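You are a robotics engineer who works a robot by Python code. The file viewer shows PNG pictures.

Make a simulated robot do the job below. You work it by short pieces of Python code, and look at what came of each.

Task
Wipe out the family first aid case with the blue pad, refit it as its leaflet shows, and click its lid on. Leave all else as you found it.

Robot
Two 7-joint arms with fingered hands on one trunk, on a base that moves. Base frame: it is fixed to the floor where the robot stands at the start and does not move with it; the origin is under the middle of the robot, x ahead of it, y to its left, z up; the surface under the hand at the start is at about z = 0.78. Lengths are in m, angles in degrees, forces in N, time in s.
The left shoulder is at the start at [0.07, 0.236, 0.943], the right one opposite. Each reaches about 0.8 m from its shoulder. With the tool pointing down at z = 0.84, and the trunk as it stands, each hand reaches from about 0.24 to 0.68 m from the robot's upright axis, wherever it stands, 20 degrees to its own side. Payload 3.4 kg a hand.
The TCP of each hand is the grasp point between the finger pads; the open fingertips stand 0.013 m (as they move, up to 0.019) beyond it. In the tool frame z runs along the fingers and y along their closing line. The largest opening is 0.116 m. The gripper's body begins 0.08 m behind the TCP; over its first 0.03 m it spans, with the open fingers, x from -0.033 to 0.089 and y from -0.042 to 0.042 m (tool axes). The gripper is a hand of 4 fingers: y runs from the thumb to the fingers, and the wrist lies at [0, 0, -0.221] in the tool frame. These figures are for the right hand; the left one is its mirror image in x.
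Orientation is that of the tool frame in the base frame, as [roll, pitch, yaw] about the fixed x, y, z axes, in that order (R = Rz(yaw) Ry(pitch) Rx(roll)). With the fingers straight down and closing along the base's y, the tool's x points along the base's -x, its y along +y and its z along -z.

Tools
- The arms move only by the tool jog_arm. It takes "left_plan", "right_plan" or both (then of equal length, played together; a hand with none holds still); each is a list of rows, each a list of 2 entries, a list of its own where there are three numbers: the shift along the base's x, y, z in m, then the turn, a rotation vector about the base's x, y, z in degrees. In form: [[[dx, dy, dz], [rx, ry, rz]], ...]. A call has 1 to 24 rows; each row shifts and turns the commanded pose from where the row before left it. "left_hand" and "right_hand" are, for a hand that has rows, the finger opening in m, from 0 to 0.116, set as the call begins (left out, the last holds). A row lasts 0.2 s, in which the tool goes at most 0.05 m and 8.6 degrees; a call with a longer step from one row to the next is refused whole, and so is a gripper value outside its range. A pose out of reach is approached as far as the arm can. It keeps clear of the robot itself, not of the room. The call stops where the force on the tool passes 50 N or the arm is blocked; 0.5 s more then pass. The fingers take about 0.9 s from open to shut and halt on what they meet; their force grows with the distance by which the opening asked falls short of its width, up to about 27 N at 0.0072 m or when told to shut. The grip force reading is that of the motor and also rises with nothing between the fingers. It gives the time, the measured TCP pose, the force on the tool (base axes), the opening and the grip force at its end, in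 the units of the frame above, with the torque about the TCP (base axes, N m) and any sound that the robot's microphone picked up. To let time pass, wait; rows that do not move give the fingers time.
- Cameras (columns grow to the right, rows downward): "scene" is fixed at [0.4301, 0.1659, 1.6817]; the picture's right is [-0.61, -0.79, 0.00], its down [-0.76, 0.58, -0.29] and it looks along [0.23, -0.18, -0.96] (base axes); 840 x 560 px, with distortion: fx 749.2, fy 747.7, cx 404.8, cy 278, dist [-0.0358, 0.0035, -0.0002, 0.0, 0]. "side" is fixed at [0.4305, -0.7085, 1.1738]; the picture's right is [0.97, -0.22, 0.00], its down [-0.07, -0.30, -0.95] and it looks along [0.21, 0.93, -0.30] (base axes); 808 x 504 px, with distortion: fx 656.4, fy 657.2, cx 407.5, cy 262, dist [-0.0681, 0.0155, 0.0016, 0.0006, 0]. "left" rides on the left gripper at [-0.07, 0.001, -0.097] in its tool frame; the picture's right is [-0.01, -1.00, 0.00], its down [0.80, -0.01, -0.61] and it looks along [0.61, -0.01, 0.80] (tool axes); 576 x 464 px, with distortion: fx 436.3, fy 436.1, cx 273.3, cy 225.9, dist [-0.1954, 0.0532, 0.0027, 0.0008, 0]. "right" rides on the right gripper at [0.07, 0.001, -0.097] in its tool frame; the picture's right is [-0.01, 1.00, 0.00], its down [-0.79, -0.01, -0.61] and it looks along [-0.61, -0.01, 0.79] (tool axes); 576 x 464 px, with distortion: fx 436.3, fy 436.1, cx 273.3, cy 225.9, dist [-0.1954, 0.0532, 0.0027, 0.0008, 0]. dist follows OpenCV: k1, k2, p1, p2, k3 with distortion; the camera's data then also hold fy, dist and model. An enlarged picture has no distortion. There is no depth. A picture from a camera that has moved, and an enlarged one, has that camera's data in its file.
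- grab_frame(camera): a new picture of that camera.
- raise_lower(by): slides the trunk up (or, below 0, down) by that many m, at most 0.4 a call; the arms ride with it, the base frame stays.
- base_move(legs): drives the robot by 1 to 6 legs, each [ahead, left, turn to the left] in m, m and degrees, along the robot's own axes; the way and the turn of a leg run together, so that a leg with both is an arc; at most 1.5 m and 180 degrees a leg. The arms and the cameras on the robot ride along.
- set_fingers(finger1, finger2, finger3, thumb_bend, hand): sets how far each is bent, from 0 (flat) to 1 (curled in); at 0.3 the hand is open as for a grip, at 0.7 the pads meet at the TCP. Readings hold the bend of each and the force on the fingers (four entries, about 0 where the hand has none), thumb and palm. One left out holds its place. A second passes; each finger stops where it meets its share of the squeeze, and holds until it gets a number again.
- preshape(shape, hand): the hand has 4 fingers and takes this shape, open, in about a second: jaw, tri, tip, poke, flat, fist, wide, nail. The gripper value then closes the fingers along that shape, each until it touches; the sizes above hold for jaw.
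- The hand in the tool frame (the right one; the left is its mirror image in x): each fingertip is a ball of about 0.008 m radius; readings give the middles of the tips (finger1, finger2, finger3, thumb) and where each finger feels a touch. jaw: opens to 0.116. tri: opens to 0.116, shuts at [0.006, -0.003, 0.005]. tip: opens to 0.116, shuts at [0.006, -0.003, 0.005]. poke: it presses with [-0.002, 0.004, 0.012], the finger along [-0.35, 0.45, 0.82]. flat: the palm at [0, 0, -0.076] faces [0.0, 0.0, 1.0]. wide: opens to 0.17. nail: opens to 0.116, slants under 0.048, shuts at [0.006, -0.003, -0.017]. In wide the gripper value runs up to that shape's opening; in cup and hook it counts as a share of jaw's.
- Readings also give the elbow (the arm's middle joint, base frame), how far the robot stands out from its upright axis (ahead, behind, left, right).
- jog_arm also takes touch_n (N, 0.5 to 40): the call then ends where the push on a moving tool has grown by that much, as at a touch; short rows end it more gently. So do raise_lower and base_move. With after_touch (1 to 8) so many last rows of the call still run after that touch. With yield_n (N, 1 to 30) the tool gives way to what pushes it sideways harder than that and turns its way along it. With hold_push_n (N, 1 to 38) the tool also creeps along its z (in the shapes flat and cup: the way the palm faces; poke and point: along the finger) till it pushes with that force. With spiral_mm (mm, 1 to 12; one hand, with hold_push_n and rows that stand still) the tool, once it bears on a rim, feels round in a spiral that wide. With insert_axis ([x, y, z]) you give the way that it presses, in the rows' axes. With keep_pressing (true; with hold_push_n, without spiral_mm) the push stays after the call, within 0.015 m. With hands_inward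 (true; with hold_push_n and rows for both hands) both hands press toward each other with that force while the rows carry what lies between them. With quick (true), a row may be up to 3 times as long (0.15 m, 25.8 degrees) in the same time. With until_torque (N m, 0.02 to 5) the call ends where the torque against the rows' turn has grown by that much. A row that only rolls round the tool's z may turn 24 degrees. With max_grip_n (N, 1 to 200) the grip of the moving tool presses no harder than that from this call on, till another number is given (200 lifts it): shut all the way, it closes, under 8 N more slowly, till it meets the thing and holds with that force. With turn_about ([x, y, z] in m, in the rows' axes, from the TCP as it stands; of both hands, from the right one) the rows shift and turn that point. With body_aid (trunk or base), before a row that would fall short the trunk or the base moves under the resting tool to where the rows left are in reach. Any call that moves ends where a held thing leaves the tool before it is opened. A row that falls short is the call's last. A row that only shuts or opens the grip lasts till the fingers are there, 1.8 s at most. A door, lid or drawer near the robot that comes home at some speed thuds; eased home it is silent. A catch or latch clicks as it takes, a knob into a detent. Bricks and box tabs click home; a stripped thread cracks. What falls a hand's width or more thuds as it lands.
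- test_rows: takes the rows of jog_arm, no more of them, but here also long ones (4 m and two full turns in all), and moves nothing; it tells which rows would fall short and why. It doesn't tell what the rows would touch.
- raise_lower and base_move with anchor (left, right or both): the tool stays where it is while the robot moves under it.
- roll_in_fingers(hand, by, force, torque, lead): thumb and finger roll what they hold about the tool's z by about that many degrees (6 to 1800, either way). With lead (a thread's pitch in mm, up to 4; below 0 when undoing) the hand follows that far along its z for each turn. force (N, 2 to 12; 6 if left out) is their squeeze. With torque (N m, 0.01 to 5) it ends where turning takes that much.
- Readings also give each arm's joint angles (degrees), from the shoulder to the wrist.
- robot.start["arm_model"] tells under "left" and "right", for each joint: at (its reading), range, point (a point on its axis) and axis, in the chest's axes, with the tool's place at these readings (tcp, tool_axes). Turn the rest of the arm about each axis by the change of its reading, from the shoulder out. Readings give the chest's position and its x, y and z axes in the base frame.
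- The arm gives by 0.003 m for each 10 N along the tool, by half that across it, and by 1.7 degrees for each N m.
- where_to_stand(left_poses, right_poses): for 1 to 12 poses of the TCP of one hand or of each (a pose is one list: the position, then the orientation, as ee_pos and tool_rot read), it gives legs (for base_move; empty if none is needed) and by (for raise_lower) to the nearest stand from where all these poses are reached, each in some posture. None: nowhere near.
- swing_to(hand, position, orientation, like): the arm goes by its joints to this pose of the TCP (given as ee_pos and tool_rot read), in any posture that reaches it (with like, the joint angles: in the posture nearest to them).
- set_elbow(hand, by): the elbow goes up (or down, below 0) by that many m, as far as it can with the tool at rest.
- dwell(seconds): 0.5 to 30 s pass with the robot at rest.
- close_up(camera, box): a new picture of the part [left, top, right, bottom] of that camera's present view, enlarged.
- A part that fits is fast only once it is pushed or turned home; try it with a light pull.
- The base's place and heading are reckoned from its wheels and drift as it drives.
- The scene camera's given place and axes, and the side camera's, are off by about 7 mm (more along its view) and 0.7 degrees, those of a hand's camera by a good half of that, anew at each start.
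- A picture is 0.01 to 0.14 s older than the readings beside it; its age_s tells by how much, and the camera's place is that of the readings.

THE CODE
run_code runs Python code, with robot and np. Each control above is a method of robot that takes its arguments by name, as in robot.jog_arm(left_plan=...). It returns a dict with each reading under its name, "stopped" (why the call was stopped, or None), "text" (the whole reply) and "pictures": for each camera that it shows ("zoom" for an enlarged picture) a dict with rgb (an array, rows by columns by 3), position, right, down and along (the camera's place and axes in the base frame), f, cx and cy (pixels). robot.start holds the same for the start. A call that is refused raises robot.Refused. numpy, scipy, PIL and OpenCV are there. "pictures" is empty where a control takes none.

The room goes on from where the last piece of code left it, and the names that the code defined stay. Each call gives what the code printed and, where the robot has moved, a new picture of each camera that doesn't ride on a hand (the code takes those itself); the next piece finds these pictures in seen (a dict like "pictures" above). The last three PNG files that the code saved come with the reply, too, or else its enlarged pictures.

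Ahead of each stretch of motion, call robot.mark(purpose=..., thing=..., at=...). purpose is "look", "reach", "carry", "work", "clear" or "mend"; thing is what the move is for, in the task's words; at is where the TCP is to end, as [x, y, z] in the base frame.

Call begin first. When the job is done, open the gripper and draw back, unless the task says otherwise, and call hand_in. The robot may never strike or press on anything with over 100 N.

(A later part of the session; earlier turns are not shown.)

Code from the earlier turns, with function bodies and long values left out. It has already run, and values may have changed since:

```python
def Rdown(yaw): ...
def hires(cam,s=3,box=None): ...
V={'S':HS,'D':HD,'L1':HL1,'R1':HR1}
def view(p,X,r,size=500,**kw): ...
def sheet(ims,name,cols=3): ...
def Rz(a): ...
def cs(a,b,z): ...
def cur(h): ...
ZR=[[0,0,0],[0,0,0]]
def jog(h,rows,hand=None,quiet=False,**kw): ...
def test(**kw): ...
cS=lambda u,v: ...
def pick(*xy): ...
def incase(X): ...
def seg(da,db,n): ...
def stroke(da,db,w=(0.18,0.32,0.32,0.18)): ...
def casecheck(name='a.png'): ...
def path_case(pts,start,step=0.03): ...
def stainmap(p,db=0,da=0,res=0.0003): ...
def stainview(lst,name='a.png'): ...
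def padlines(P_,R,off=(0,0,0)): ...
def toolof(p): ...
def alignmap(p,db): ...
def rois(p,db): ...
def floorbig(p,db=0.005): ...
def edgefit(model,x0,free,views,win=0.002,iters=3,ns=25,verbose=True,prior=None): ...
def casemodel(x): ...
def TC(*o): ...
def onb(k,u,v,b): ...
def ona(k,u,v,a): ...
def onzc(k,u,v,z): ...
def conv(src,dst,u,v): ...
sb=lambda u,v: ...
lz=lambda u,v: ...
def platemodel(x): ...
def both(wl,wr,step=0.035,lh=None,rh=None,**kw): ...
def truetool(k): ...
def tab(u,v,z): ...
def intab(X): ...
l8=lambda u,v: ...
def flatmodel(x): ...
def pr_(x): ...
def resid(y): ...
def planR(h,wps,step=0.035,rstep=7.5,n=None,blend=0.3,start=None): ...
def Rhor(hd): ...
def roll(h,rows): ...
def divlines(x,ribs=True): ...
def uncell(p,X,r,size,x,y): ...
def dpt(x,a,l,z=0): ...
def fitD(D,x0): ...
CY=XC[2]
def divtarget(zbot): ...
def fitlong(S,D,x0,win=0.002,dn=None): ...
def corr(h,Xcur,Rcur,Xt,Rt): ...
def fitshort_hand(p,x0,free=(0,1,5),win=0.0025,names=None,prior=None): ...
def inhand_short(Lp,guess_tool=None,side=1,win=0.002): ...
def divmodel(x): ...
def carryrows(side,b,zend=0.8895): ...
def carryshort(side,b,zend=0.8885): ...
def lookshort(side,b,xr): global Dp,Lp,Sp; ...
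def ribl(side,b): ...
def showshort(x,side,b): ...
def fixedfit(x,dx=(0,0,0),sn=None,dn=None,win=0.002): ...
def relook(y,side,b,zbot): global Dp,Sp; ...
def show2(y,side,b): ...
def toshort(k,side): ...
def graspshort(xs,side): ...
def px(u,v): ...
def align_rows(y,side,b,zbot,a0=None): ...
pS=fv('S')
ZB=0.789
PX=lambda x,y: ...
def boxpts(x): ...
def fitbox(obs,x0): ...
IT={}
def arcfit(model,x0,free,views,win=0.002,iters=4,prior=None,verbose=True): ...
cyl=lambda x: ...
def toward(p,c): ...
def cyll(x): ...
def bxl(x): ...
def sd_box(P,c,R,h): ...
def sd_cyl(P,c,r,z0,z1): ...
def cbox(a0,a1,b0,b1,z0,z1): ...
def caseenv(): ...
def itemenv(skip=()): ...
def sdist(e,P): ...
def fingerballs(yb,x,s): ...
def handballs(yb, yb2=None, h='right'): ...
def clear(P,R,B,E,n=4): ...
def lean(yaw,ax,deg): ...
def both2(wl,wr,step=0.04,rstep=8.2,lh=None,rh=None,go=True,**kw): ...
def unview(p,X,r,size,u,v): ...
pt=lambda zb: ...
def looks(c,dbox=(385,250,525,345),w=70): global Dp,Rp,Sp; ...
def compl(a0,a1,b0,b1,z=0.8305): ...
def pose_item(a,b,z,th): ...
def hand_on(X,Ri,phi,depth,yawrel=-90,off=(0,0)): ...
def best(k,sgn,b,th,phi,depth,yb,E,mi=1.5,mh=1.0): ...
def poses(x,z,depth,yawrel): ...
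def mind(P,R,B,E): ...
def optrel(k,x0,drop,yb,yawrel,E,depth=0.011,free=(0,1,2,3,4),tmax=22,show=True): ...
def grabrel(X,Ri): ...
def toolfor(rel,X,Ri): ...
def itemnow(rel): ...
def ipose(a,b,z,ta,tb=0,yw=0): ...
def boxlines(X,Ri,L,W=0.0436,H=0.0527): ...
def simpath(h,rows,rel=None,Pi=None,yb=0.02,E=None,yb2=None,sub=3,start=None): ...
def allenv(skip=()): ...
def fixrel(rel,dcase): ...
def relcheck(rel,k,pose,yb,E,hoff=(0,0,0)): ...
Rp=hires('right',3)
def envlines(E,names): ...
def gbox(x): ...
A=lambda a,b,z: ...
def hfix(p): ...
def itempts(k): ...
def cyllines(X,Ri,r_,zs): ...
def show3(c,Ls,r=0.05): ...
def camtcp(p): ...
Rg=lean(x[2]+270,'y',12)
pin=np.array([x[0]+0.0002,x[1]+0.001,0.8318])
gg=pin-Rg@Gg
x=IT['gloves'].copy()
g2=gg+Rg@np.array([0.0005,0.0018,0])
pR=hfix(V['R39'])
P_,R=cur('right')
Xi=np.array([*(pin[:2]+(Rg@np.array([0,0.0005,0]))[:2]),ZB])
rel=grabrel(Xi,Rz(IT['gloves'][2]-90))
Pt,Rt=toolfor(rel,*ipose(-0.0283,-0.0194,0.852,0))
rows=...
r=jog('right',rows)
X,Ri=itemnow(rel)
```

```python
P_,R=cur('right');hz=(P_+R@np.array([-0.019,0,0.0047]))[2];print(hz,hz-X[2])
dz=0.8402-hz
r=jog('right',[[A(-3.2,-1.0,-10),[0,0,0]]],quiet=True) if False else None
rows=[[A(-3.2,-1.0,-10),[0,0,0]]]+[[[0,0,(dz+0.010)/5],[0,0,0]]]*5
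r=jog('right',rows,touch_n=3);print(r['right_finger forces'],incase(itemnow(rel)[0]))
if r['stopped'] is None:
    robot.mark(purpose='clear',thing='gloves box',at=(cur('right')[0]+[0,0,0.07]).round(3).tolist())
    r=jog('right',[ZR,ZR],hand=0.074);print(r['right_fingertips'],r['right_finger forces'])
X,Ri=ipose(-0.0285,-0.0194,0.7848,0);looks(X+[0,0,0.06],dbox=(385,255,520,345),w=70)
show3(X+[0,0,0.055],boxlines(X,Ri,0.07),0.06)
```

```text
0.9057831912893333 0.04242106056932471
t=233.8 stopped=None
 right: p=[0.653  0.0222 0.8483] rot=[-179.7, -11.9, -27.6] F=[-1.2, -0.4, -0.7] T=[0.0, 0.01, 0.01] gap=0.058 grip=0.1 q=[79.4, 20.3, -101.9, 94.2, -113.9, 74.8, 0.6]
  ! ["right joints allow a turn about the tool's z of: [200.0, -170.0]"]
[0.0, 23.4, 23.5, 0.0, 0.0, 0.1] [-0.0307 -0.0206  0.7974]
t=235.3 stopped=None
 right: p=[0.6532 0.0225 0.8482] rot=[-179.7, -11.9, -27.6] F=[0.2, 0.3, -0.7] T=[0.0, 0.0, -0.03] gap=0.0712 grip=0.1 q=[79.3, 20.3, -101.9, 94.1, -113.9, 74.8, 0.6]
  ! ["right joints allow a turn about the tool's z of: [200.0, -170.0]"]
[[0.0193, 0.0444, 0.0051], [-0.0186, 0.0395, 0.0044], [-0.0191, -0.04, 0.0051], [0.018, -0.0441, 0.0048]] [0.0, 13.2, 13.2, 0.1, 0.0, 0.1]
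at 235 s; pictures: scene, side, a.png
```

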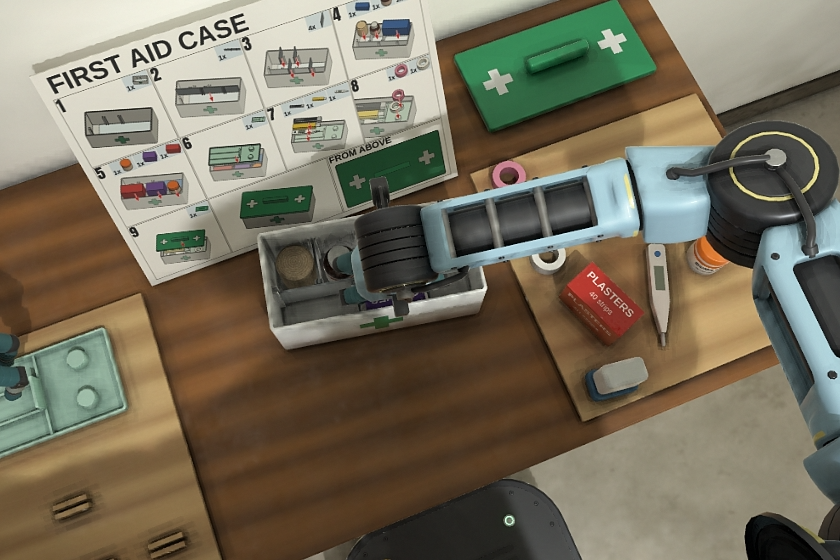

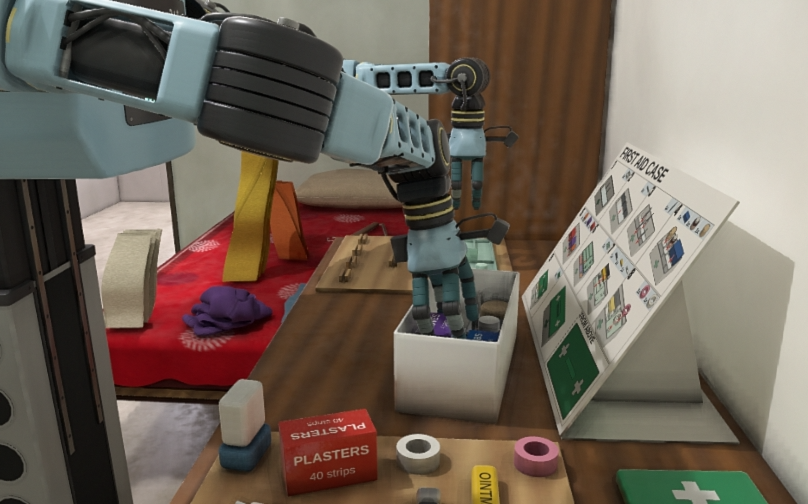

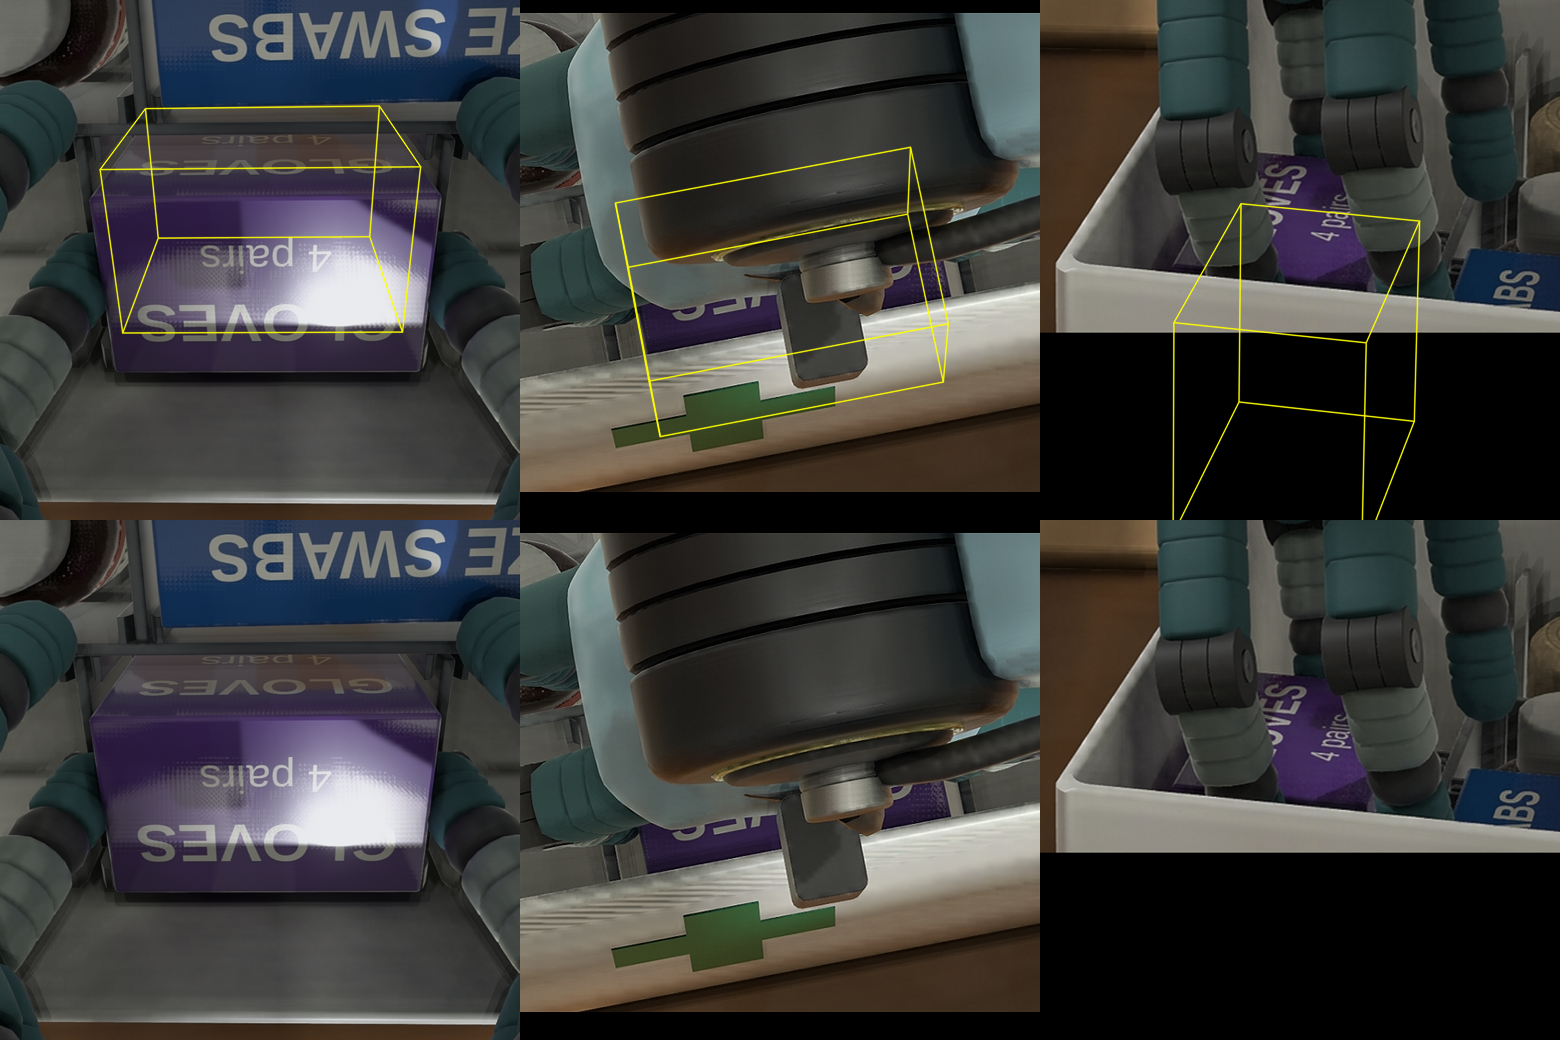

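```python
r=jog('right',[ZR,ZR],hand=0.084);print(r['right_fingertips'],r['right_finger forces'])
Rp=hires('right',2);sheet([view(hfix(Rp),X+[0,0,0.055],0.06,600,lines=boxlines(X,Ri,0.07))],'a.png',1)
```

```text
t=236.7 stopped=None
 right: p=[0.6533 0.0225 0.8483] rot=[-179.7, -11.9, -27.6] F=[-0.2, 0.2, -0.1] T=[0.0, -0.03, 0.03] gap=0.0803 grip=0.1 q=[79.3, 20.3, -101.9, 94.1, -113.9, 74.8, 0.6]
  ! ["right joints allow a turn about the tool's z of: [200.0, -170.0]"]
[[0.0184, 0.0487, 0.005], [-0.0196, 0.0431, 0.0052], [-0.0186, -0.0431, 0.0048], [0.0188, -0.0497, 0.0054]] [0.0, 0.5, 0.3, 0.0, 0.0, 0.0]
at 237 s; pictures: scene, side, a.png
```

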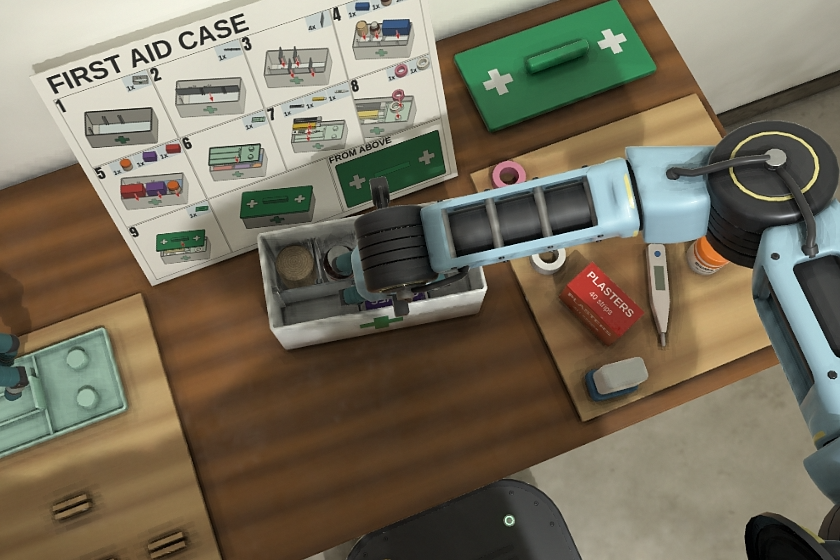

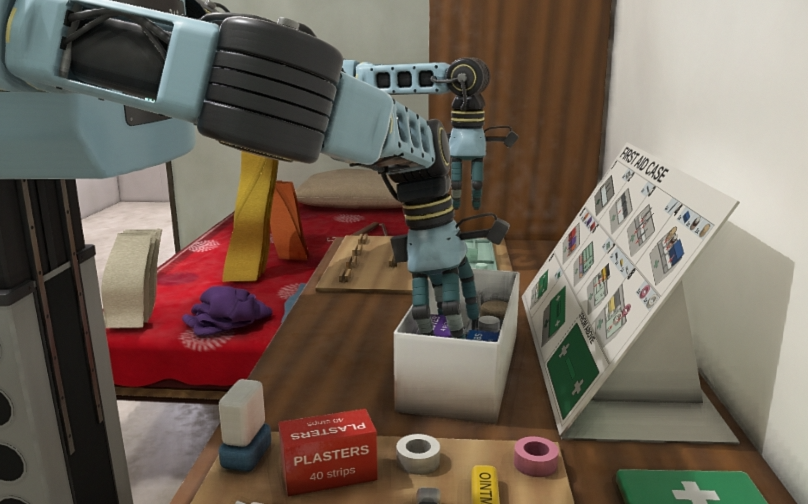

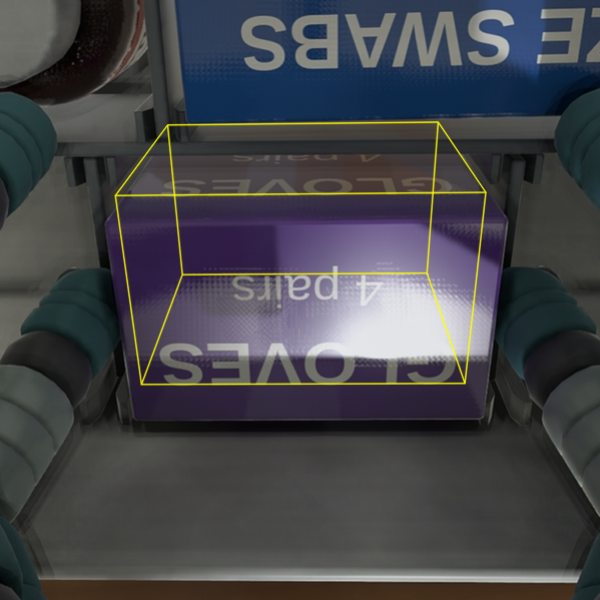

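```python
r=jog('right',[ZR],hand=0.092);print(r['right_fingertips'],r['right_finger forces'])
Rp=hires('right',2);sheet([view(hfix(Rp),X+[0,0,0.055],0.06,600,lines=boxlines(X,Ri,0.07))],'a.png',1)
E=allenv(['jar','gloves']);IT['gloves']=np.r_[cs(-0.029,-0.0198,0)[:2],CY+90,0.0702,0.0436,0.0527,0.7848];E=allenv(['jar'])
for tm in(13,16):
  for drop in(0.038,0.042):
    optrel('jar',[-0.028,-0.0915,tm-1,3,0],drop,0.026,-90,E,depth=0.011,tmax=tm,free=(0,1,2,3))
    optrel('jar',[-0.0265,-0.094,3,tm-1,0],drop,0.026,0,E,depth=0.011,tmax=tm,free=(0,1,2,3))
E=allenv(['plasters'])
for tm in(13,16,19):
  for drop in(0.042,0.046):
    optrel('plasters',[-0.028,0.071,tm-1,0,0],drop,0.031,-90,E,depth=0.011,tmax=tm,free=(0,1,2))
```

```text
t=237.4 stopped=None
 right: p=[0.6532 0.0225 0.8484] rot=[-179.7, -11.9, -27.6] F=[0.1, -0.1, -0.2] T=[0.02, -0.01, 0.01] gap=0.0931 grip=0.0 q=[79.3, 20.3, -101.9, 94.1, -113.9, 74.8, 0.6]
  ! ["right joints allow a turn about the tool's z of: [200.0, -170.0]"]
[[0.0188, 0.0531, 0.0049], [-0.019, 0.0536, 0.004], [-0.0186, -0.0528, 0.0053], [0.018, -0.0544, 0.005]] [0.0, 0.0, 0.0, 0.1, 0.0, 0.0]
jar 0.038 [-26.3 -91.6  13.    0.    0. ] {'long': 0.5, 'f2': 6.1, 'ribR': 6.2} {'wallF': -0.0, 'wallR': 0.9, 'ribR': 5.2}
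jar 0.038 [-25.8 -89.8  -0.   13.    0. ] {'f2': 1.9, 'long': 2.1, 'f2r': 5.7} {'wallR': 1.4, 'wallF': 1.6, 'f2w': 5.1}
jar 0.042 [-26.8 -90.6  13.    0.    0. ] {'long': 1.7, 'f2': 5.1, 'wallF': 7.0} {'wallF': 1.2, 'wallR': 1.9, 'ribR': 9.1}
jar 0.042 [-26.7 -89.9   1.6  12.9   0. ] {'long': 2.9, 'f2': 2.9, 'wallF': 6.5} {'wallF': 2.4, 'wallR': 2.4, 'f2w': 9.4}
jar 0.038 [-28.4 -90.3  16.    0.    0. ] {'long': 1.7, 'f2': 4.8, 'wallF': 5.6} {'wallF': 1.2, 'wallR': 2.0, 'ribR': 3.9}
jar 0.038 [-27.1 -91.6   2.1  15.9   0. ] {'f2': 3.0, 'long': 3.1, 'wallF': 6.2} {'wallR': 2.5, 'wallF': 2.6, 'f2w': 4.2}
jar 0.042 [-28.8 -88.7  16.    0.1   0. ] {'long': 3.1, 'f2': 3.2, 'wallF': 5.3} {'wallF': 2.6, 'wallR': 3.9, 'ribR': 8.1}
jar 0.042 [-27.9 -91.2   4.5  15.4   0. ] {'long': 3.8, 'f2': 3.8, 'wallF': 5.4} {'wallF': 3.3, 'wallR': 3.3, 'f2w': 9.1}
plasters 0.042 [-24.5  70.7  13.    0.    0. ] {'long': 0.2, 'f1r': 0.9, 'b1r': 1.3} {'wallF': -0.3, 'wallB': 10.4, 'roll': 14.5}
plasters 0.046 [-24.6  71.1  13.    0.    0. ] {'long': 1.3, 'ribL': 1.3, 'f1r': 1.3} {'wallF': 0.8, 'wallB': 12.8, 'roll': 18.5}
plasters 0.042 [-26.3  71.1  15.9   0.    0. ] {'ribL': 1.3, 'f1r': 1.3, 'long': 1.4} {'wallF': 0.9, 'wallB': 7.7, 'roll': 12.4}
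plasters 0.046 [-24.6  71.1  13.    0.    0. ] {'long': 1.3, 'ribL': 1.3, 'f1r': 1.3} {'wallF': 0.8, 'wallB': 12.8, 'roll': 18.5}
plasters 0.042 [-26.2  71.1  16.2   0.    0. ] {'long': 1.3, 'ribL': 1.3, 'f1r': 1.3} {'wallF': 1.2, 'wallB': 7.3, 'roll': 12.2}
plasters 0.046 [-26.9  71.1  17.7   0.    0. ] {'ribL': 1.3, 'f1r': 1.3, 'f1w': 2.4} {'wallF': 3.5, 'wallB': 7.5, 'roll': 15.1}
at 237 s; pictures: scene, side, a.png
```

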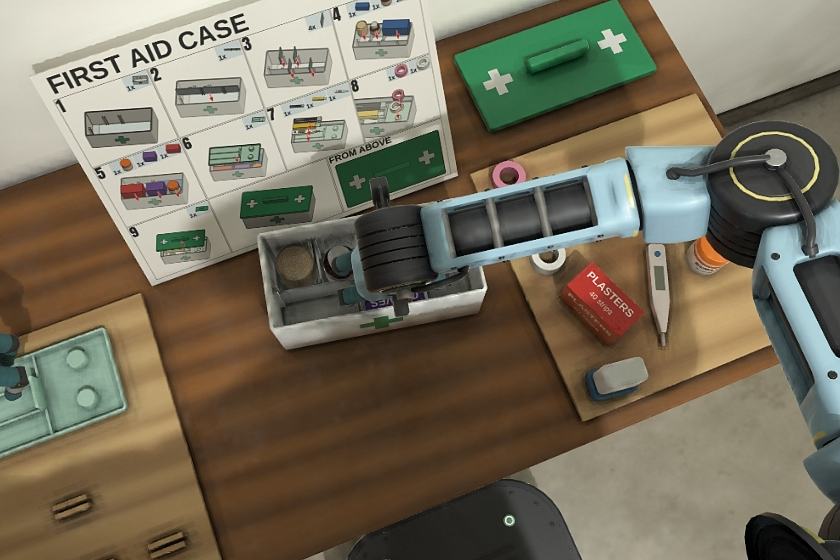

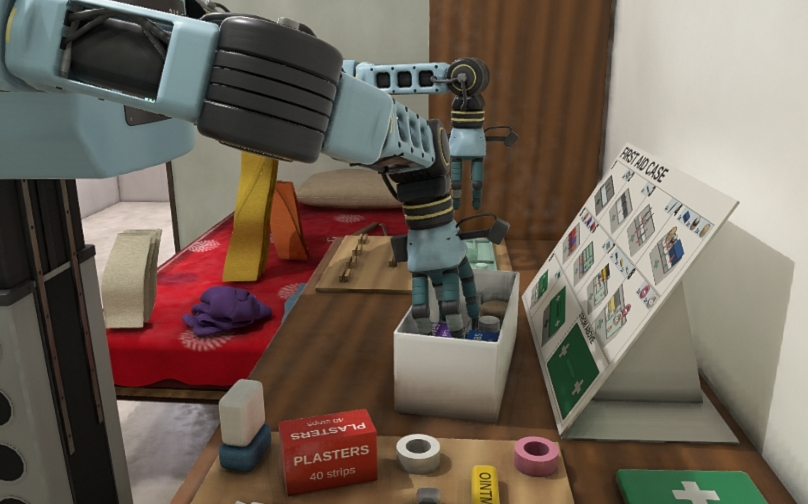

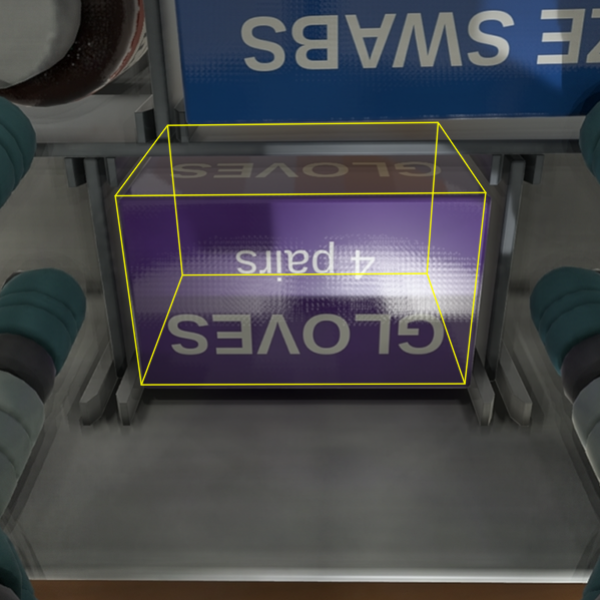

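```python
P_,R=cur('right');x=IT['jar'];gj=np.array([x[0],x[1]+0.001,0.838])
robot.mark(purpose='reach',thing='burn gel jar',at=gj.round(3).tolist())
rows=planR('right',[(P_+np.array(A(-3,0,75)),None),(gj+[0.03,0.045,0.085],322),(gj+[0,0,0.04],320)],step=0.044,rstep=8);test(right_plan=rows);simpath('right',rows,yb=0.053,E=allenv())
r=jog('right',rows[:1],quiet=True)
r=jog('right',rows[1:],hand=0.048)
V['R40']=hires('right',2);pR=hfix(V['R40']);P_,R=cur('right');print(P_-camtcp(V['R40']))
t=toward(pS,x);t2=toward(pR,x)
xj=arcfit(cyl,x,[0,1,2,3],[(pS,[('top',t+90,t+270)]),(pR,[('top',t2+90,t2+270)])],win=0.003)
sheet([view(pR,[*x[:2],0.83],0.06,700,lines=cyll(xj),balls=[(P_+R@np.array(t_),0.008) for t_ in r['right_fingertips']])],'a.png',1)
```

```text
every row is in reach
right fingertips at the last pose, as now bent (base frame): [[0.422, -0.369, 0.874], [0.393, -0.344, 0.873], [0.461, -0.263, 0.873], [0.49, -0.286, 0.874]]
0:wallF 8; 1:wallF 14; 2:wallR 26; 3:wallR 28; 4:wallF 31; 5:wallR 29; 6:wallR 42; 7:plasters 69; 8:plasters 69; 9:jar 61; 10:jar 38; 11:jar 36
  ! ["right joints allow a turn about the tool's z of: [200.0, -170.0]"]
t=241.7 stopped=None
 right: p=[ 0.4415 -0.315   0.8794] rot=[179.9, 0.1, -39.7] F=[0.1, -0.4, 0.7] T=[-0.02, -0.01, 0.04] gap=0.0484 grip=0.0 q=[79.4, 91.4, -98.9, 114.3, -98.0, 72.1, -42.6]
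  ! ["right joints allow a turn about the tool's z of: [210.0, -130.0]"]
[0.0002 0.0013 0.0016]
[ 0.4408 -0.3163  0.0233  0.0532  0.0223]
at 242 s; pictures: scene, side, a.png
```

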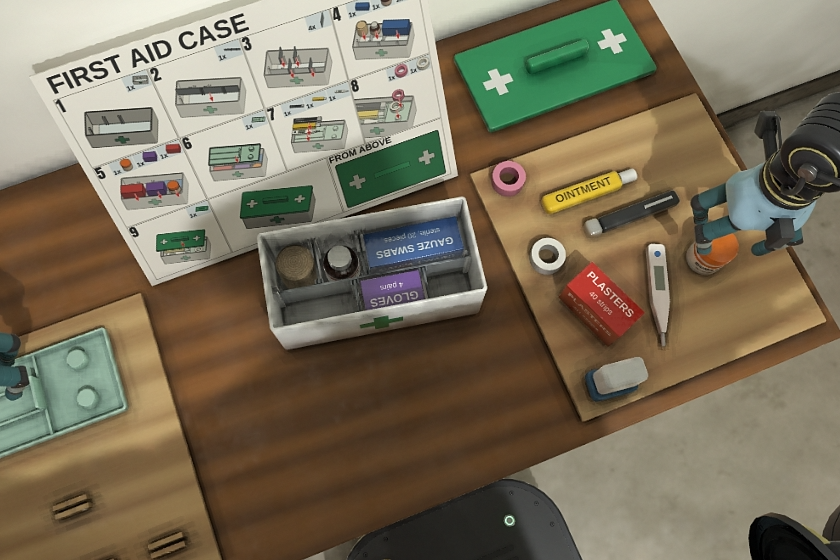

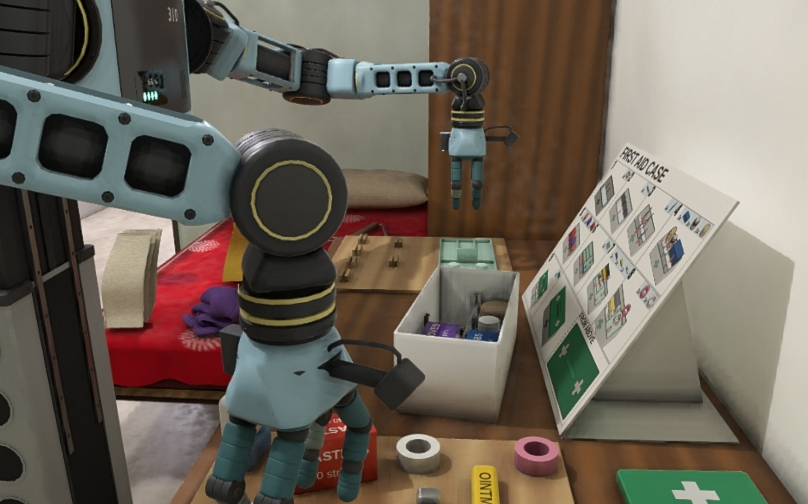

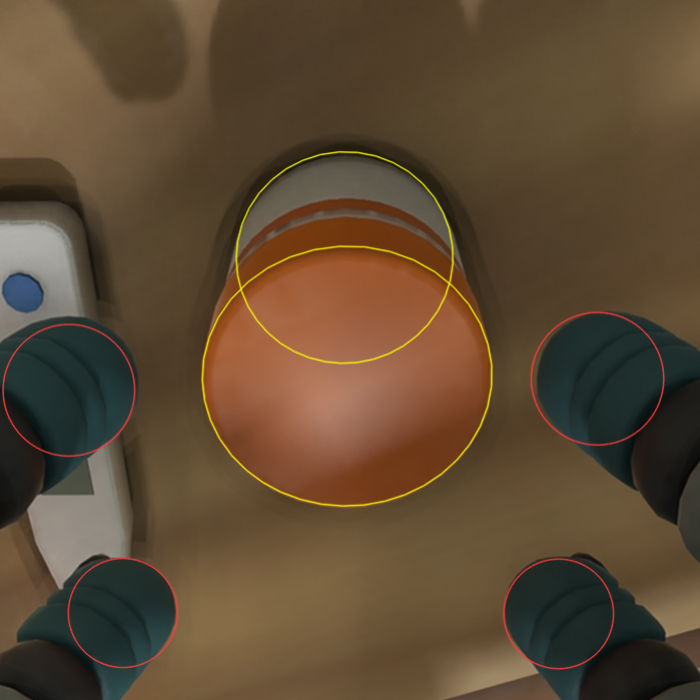

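```python
IT['jar']=xj;gj=np.array([xj[0],xj[1],0.8378])
r=jog('right',planR('right',[(gj+[0,0,0.015],320),(gj,320)],step=0.02))
r=jog('right',[ZR,ZR,ZR],hand=0.012,max_grip_n=10);print(r['right_fingertips'],r['right_finger forces'])
V['R41']=hires('right',2);pR=hfix(V['R41']);P_,R=cur('right')
sheet([view(pR,[*xj[:2],0.83],0.06,700,lines=cyll(xj),balls=[(P_+R@np.array(t_),0.008) for t_ in r['right_fingertips']])],'a.png',1)
```

```text
t=243.0 stopped=None
 right: p=[ 0.4415 -0.316   0.8375] rot=[179.9, -0.1, -40.1] F=[-1.0, -0.4, 0.2] T=[0.0, -0.02, 0.0] gap=0.0484 grip=0.1 q=[74.9, 88.1, -101.6, 110.6, -100.8, 65.1, -41.4]
  ! ["right joints allow a turn about the tool's z of: [210.0, -130.0]"]
t=244.1 stopped=None
 right: p=[ 0.4417 -0.3159  0.8372] rot=[180.0, -0.2, -40.1] F=[0.3, 0.2, 0.8] T=[-0.01, 0.02, 0.0] gap=0.0294 grip=6.6 q=[74.9, 88.1, -101.7, 110.6, -100.8, 65.0, -41.3]
  ! ["right joints allow a turn about the tool's z of: [210.0, -130.0]"]
[[0.018, 0.0207, 0.0037], [-0.0192, 0.023, 0.0044], [-0.0189, -0.0228, 0.0045], [0.0195, -0.0208, 0.0046]] [4.7, 6.1, 6.2, 0.0, 4.3, 0.0]
at 244 s; pictures: scene, side, a.png
```

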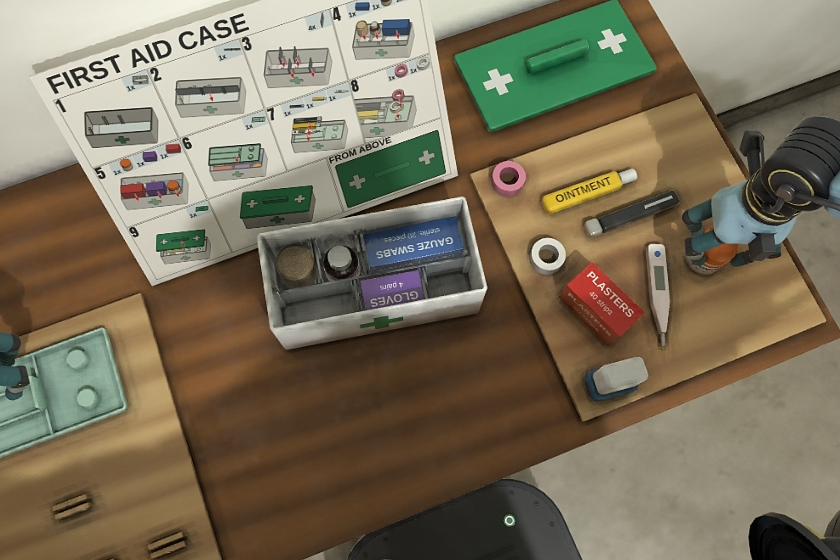

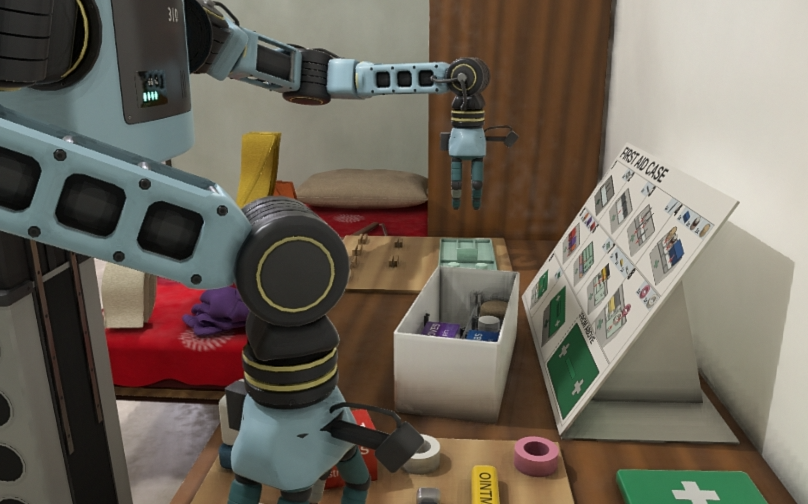

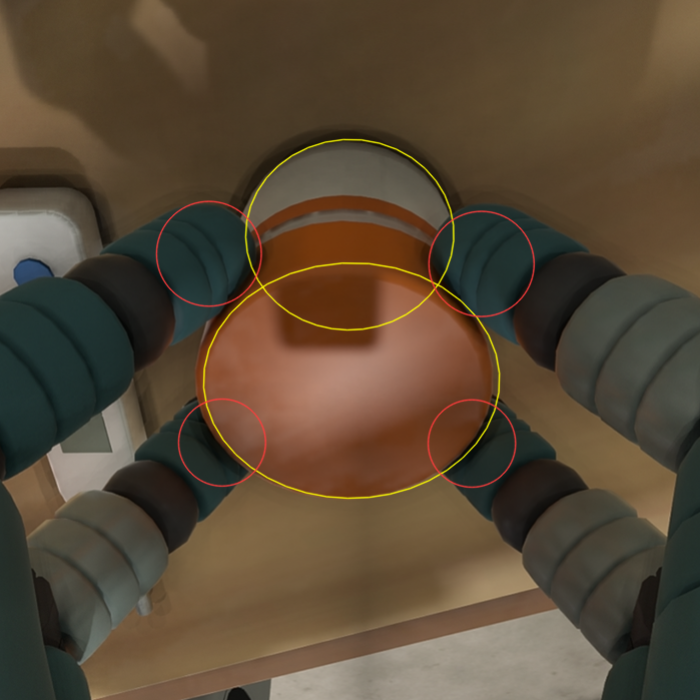

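```python
P_,R=cur('right');rel=(np.array([-0.0011,0,P_[2]-ZB]),Rdown(0).T)
E=allenv(['jar'])
for t_ in[(-0.0271,-0.0912,0.8228,2,15),(-0.0271,-0.0912,0.8218,2,15.5)]: relcheck(rel,'jar',ipose(*t_),0.0265,E)
tgt=[-0.0271,-0.0912,0.8222,2,15.3]
Pt,Rt=toolfor(rel,*ipose(tgt[0]+0.001,tgt[1]+0.001,0.874,*tgt[3:]))
robot.mark(purpose='carry',thing='burn gel jar',at=(Pt-[0,0,0.052]).round(3).tolist())
rows=[[[0,0,0.006],[0,0,0]]]+planR('right',[(P_+[0,0,0.095],None),(np.array([0.53,-0.16,0.96]),326),(Pt+np.array(A(1,-2,36)),Rt),(Pt,Rt)],step=0.036,rstep=7.5,start=(P_+[0,0,0.006],R))
test(right_plan=rows);simpath('right',rows,rel,itempts('jar'),0.022,E)
r=jog('right',rows);print(r['right_fingertips'],r['right_finger forces'])
X,Ri=itemnow(rel);print(incase(X));looks(X+[0,0,0.01],dbox=(370,265,505,355),w=70);print(incase(cur('right')[0]),incase(camtcp(Rp)))
show3(X+[0,0,0.015],cyllines(X,Ri,0.0225,(0.0,))+cyllines(X,Ri,0.0233,(0.0532,))+compl(-.0557,-.0012,-.1207,-.063),0.055)
```

```text
{'f2': 2.8, 'long': 3.1, 'wallF': 6.1, 'f2r': 6.9} {'wallR': 2.5, 'wallF': 3.6, 'f2w': 6.5}
{'f2': 2.3, 'long': 3.1, 'wallF': 6.1, 'f2r': 6.6} {'wallR': 2.8, 'wallF': 3.6, 'f2w': 5.4}
every row is in reach
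right fingertips at the last pose, as now bent (base frame): [[0.624, -0.052, 0.921], [0.59, -0.036, 0.922], [0.61, 0.004, 0.911], [0.643, -0.016, 0.91]]
0:plasters 81|plasters 106; 1:plasters 84|plasters 106; 2:plasters 94|plasters 106; 3:plasters 108|plasters 104; 4:plasters 104|plasters 84; 5:plasters 96|plasters 68; 6:plasters 95|plasters 62; 7:plasters 98|plasters 62; 8:plasters 102|plasters 67; 9:wallR 81|wallR 63; 10:wallR 65|wallR 36; 11:wallR 61|wallR 26; 12:wallF 60|wallR 27; 13:wallF 38|wallF 11; 14:wallF 25|wallF 7
t=248.6 stopped=None
 right: p=[ 0.6164 -0.0251  0.9196] rot=[164.7, 1.8, -27.4] F=[0.7, -0.2, -0.7] T=[-0.01, -0.02, 0.0] gap=0.0287 grip=9.4 q=[86.9, 20.5, -98.5, 89.4, -93.8, 95.7, -9.8]
  ! ["right joints allow a turn about the tool's z of: [180.0, -160.0]"]
[[0.018, 0.0207, 0.0037], [-0.0182, 0.0226, 0.0042], [-0.0189, -0.0228, 0.0045], [0.0187, -0.0198, 0.0031]] [8.3, 9.1, 8.9, 0.0, 7.5, 0.0]
[-0.0266 -0.0925  0.8732]
[-0.0239 -0.0798  0.9196] [-0.0228 -0.0817  0.9194]
at 249 s; pictures: scene, side, a.png
```

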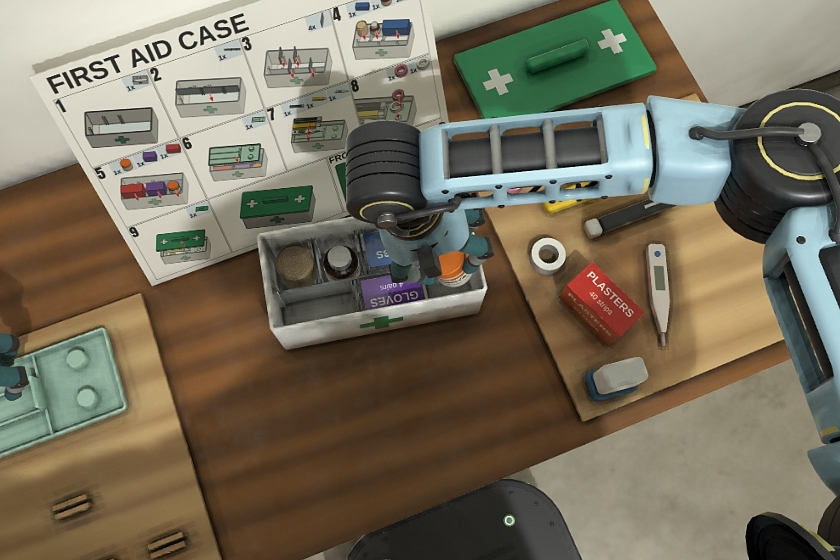

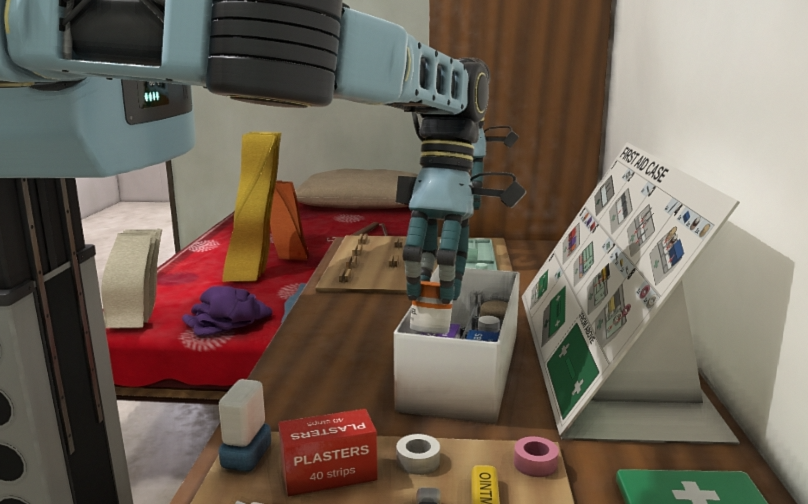

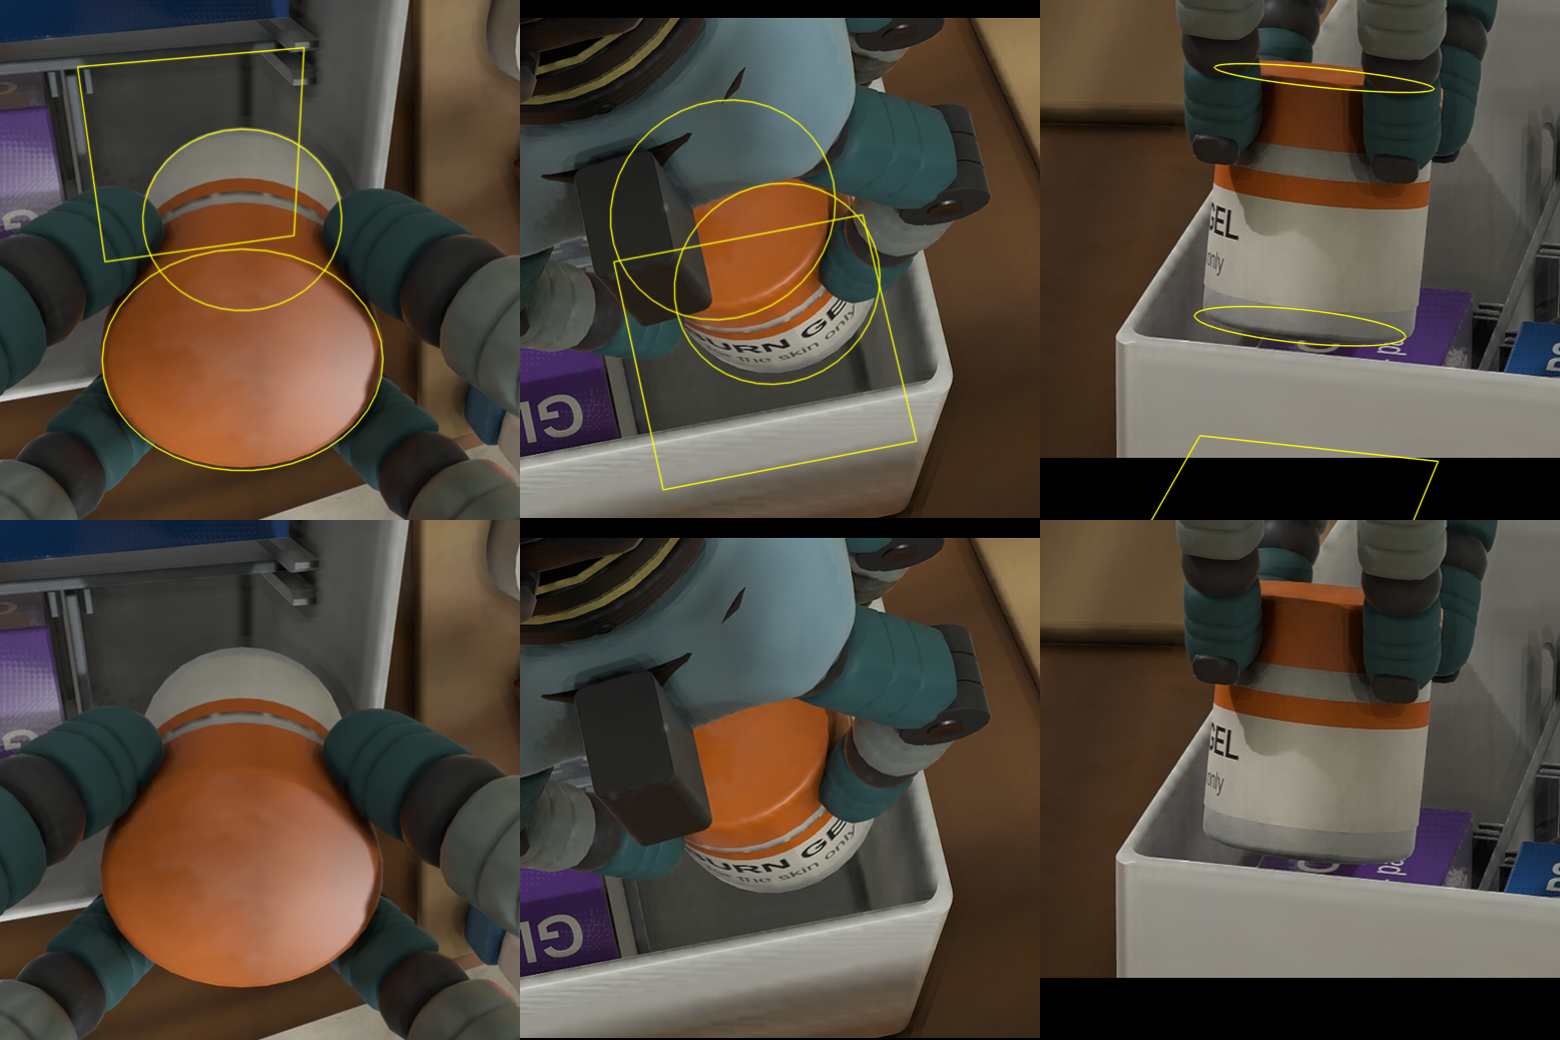

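```python
dz=tgt[2]-0.8738
r=jog('right',[[A(-2.2,1.4,-12),[0,0,0]],[A(0,0,-16),[0,0,0]]],quiet=True)
r=jog('right',[[[0,0,(dz+0.028)/3],[0,0,0]]]*3,touch_n=2.5);print(r['right_finger forces'],incase(itemnow(rel)[0]))
if r['stopped'] is None:
    robot.mark(purpose='clear',thing='burn gel jar',at=(cur('right')[0]+[0,0,0.06]).round(3).tolist())
    r=jog('right',[ZR,ZR],hand=0.038);print(r['right_fingertips'],r['right_finger forces'])
X,Ri=ipose(-0.028,-0.092,0.7848,0);looks(X+[0,0,0.06],dbox=(370,265,505,355),w=70)
show3(X+[0,0,0.055],cyllines(X,Ri,0.0233,(0.0532,)),0.055)
```

```text
! ["right joints allow a turn about the tool's z of: [180.0, -160.0]"]
t=251.3 stopped=None
 right: p=[ 0.6145 -0.0228  0.8687] rot=[164.7, 1.8, -27.4] F=[0.6, -0.9, -1.1] T=[0.01, 0.0, -0.03] gap=0.0288 grip=10.1 q=[82.0, 18.6, -101.6, 86.1, -97.8, 90.8, -9.9]
  ! ["right joints allow a turn about the tool's z of: [180.0, -160.0]"]
[8.6, 9.7, 10.2, 0.1, 8.2, 0.1] [-0.0293 -0.0913  0.8223]
t=252.4 stopped=None
 right: p=[ 0.6147 -0.0228  0.8691] rot=[164.7, 1.8, -27.4] F=[0.2, 0.9, -0.1] T=[-0.01, 0.01, 0.02] gap=0.0377 grip=0.1 q=[82.1, 18.6, -101.6, 86.1, -97.8, 90.8, -9.9]
  ! ["right joints allow a turn about the tool's z of: [180.0, -160.0]"]
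[[0.0189, 0.0261, 0.0039], [-0.0192, 0.0265, 0.0047], [-0.0191, -0.0262, 0.0044], [0.0192, -0.0275, 0.0047]] [0.0, 0.0, 0.1, 0.1, 0.0, 0.0]
at 252 s; pictures: scene, side, a.png
```

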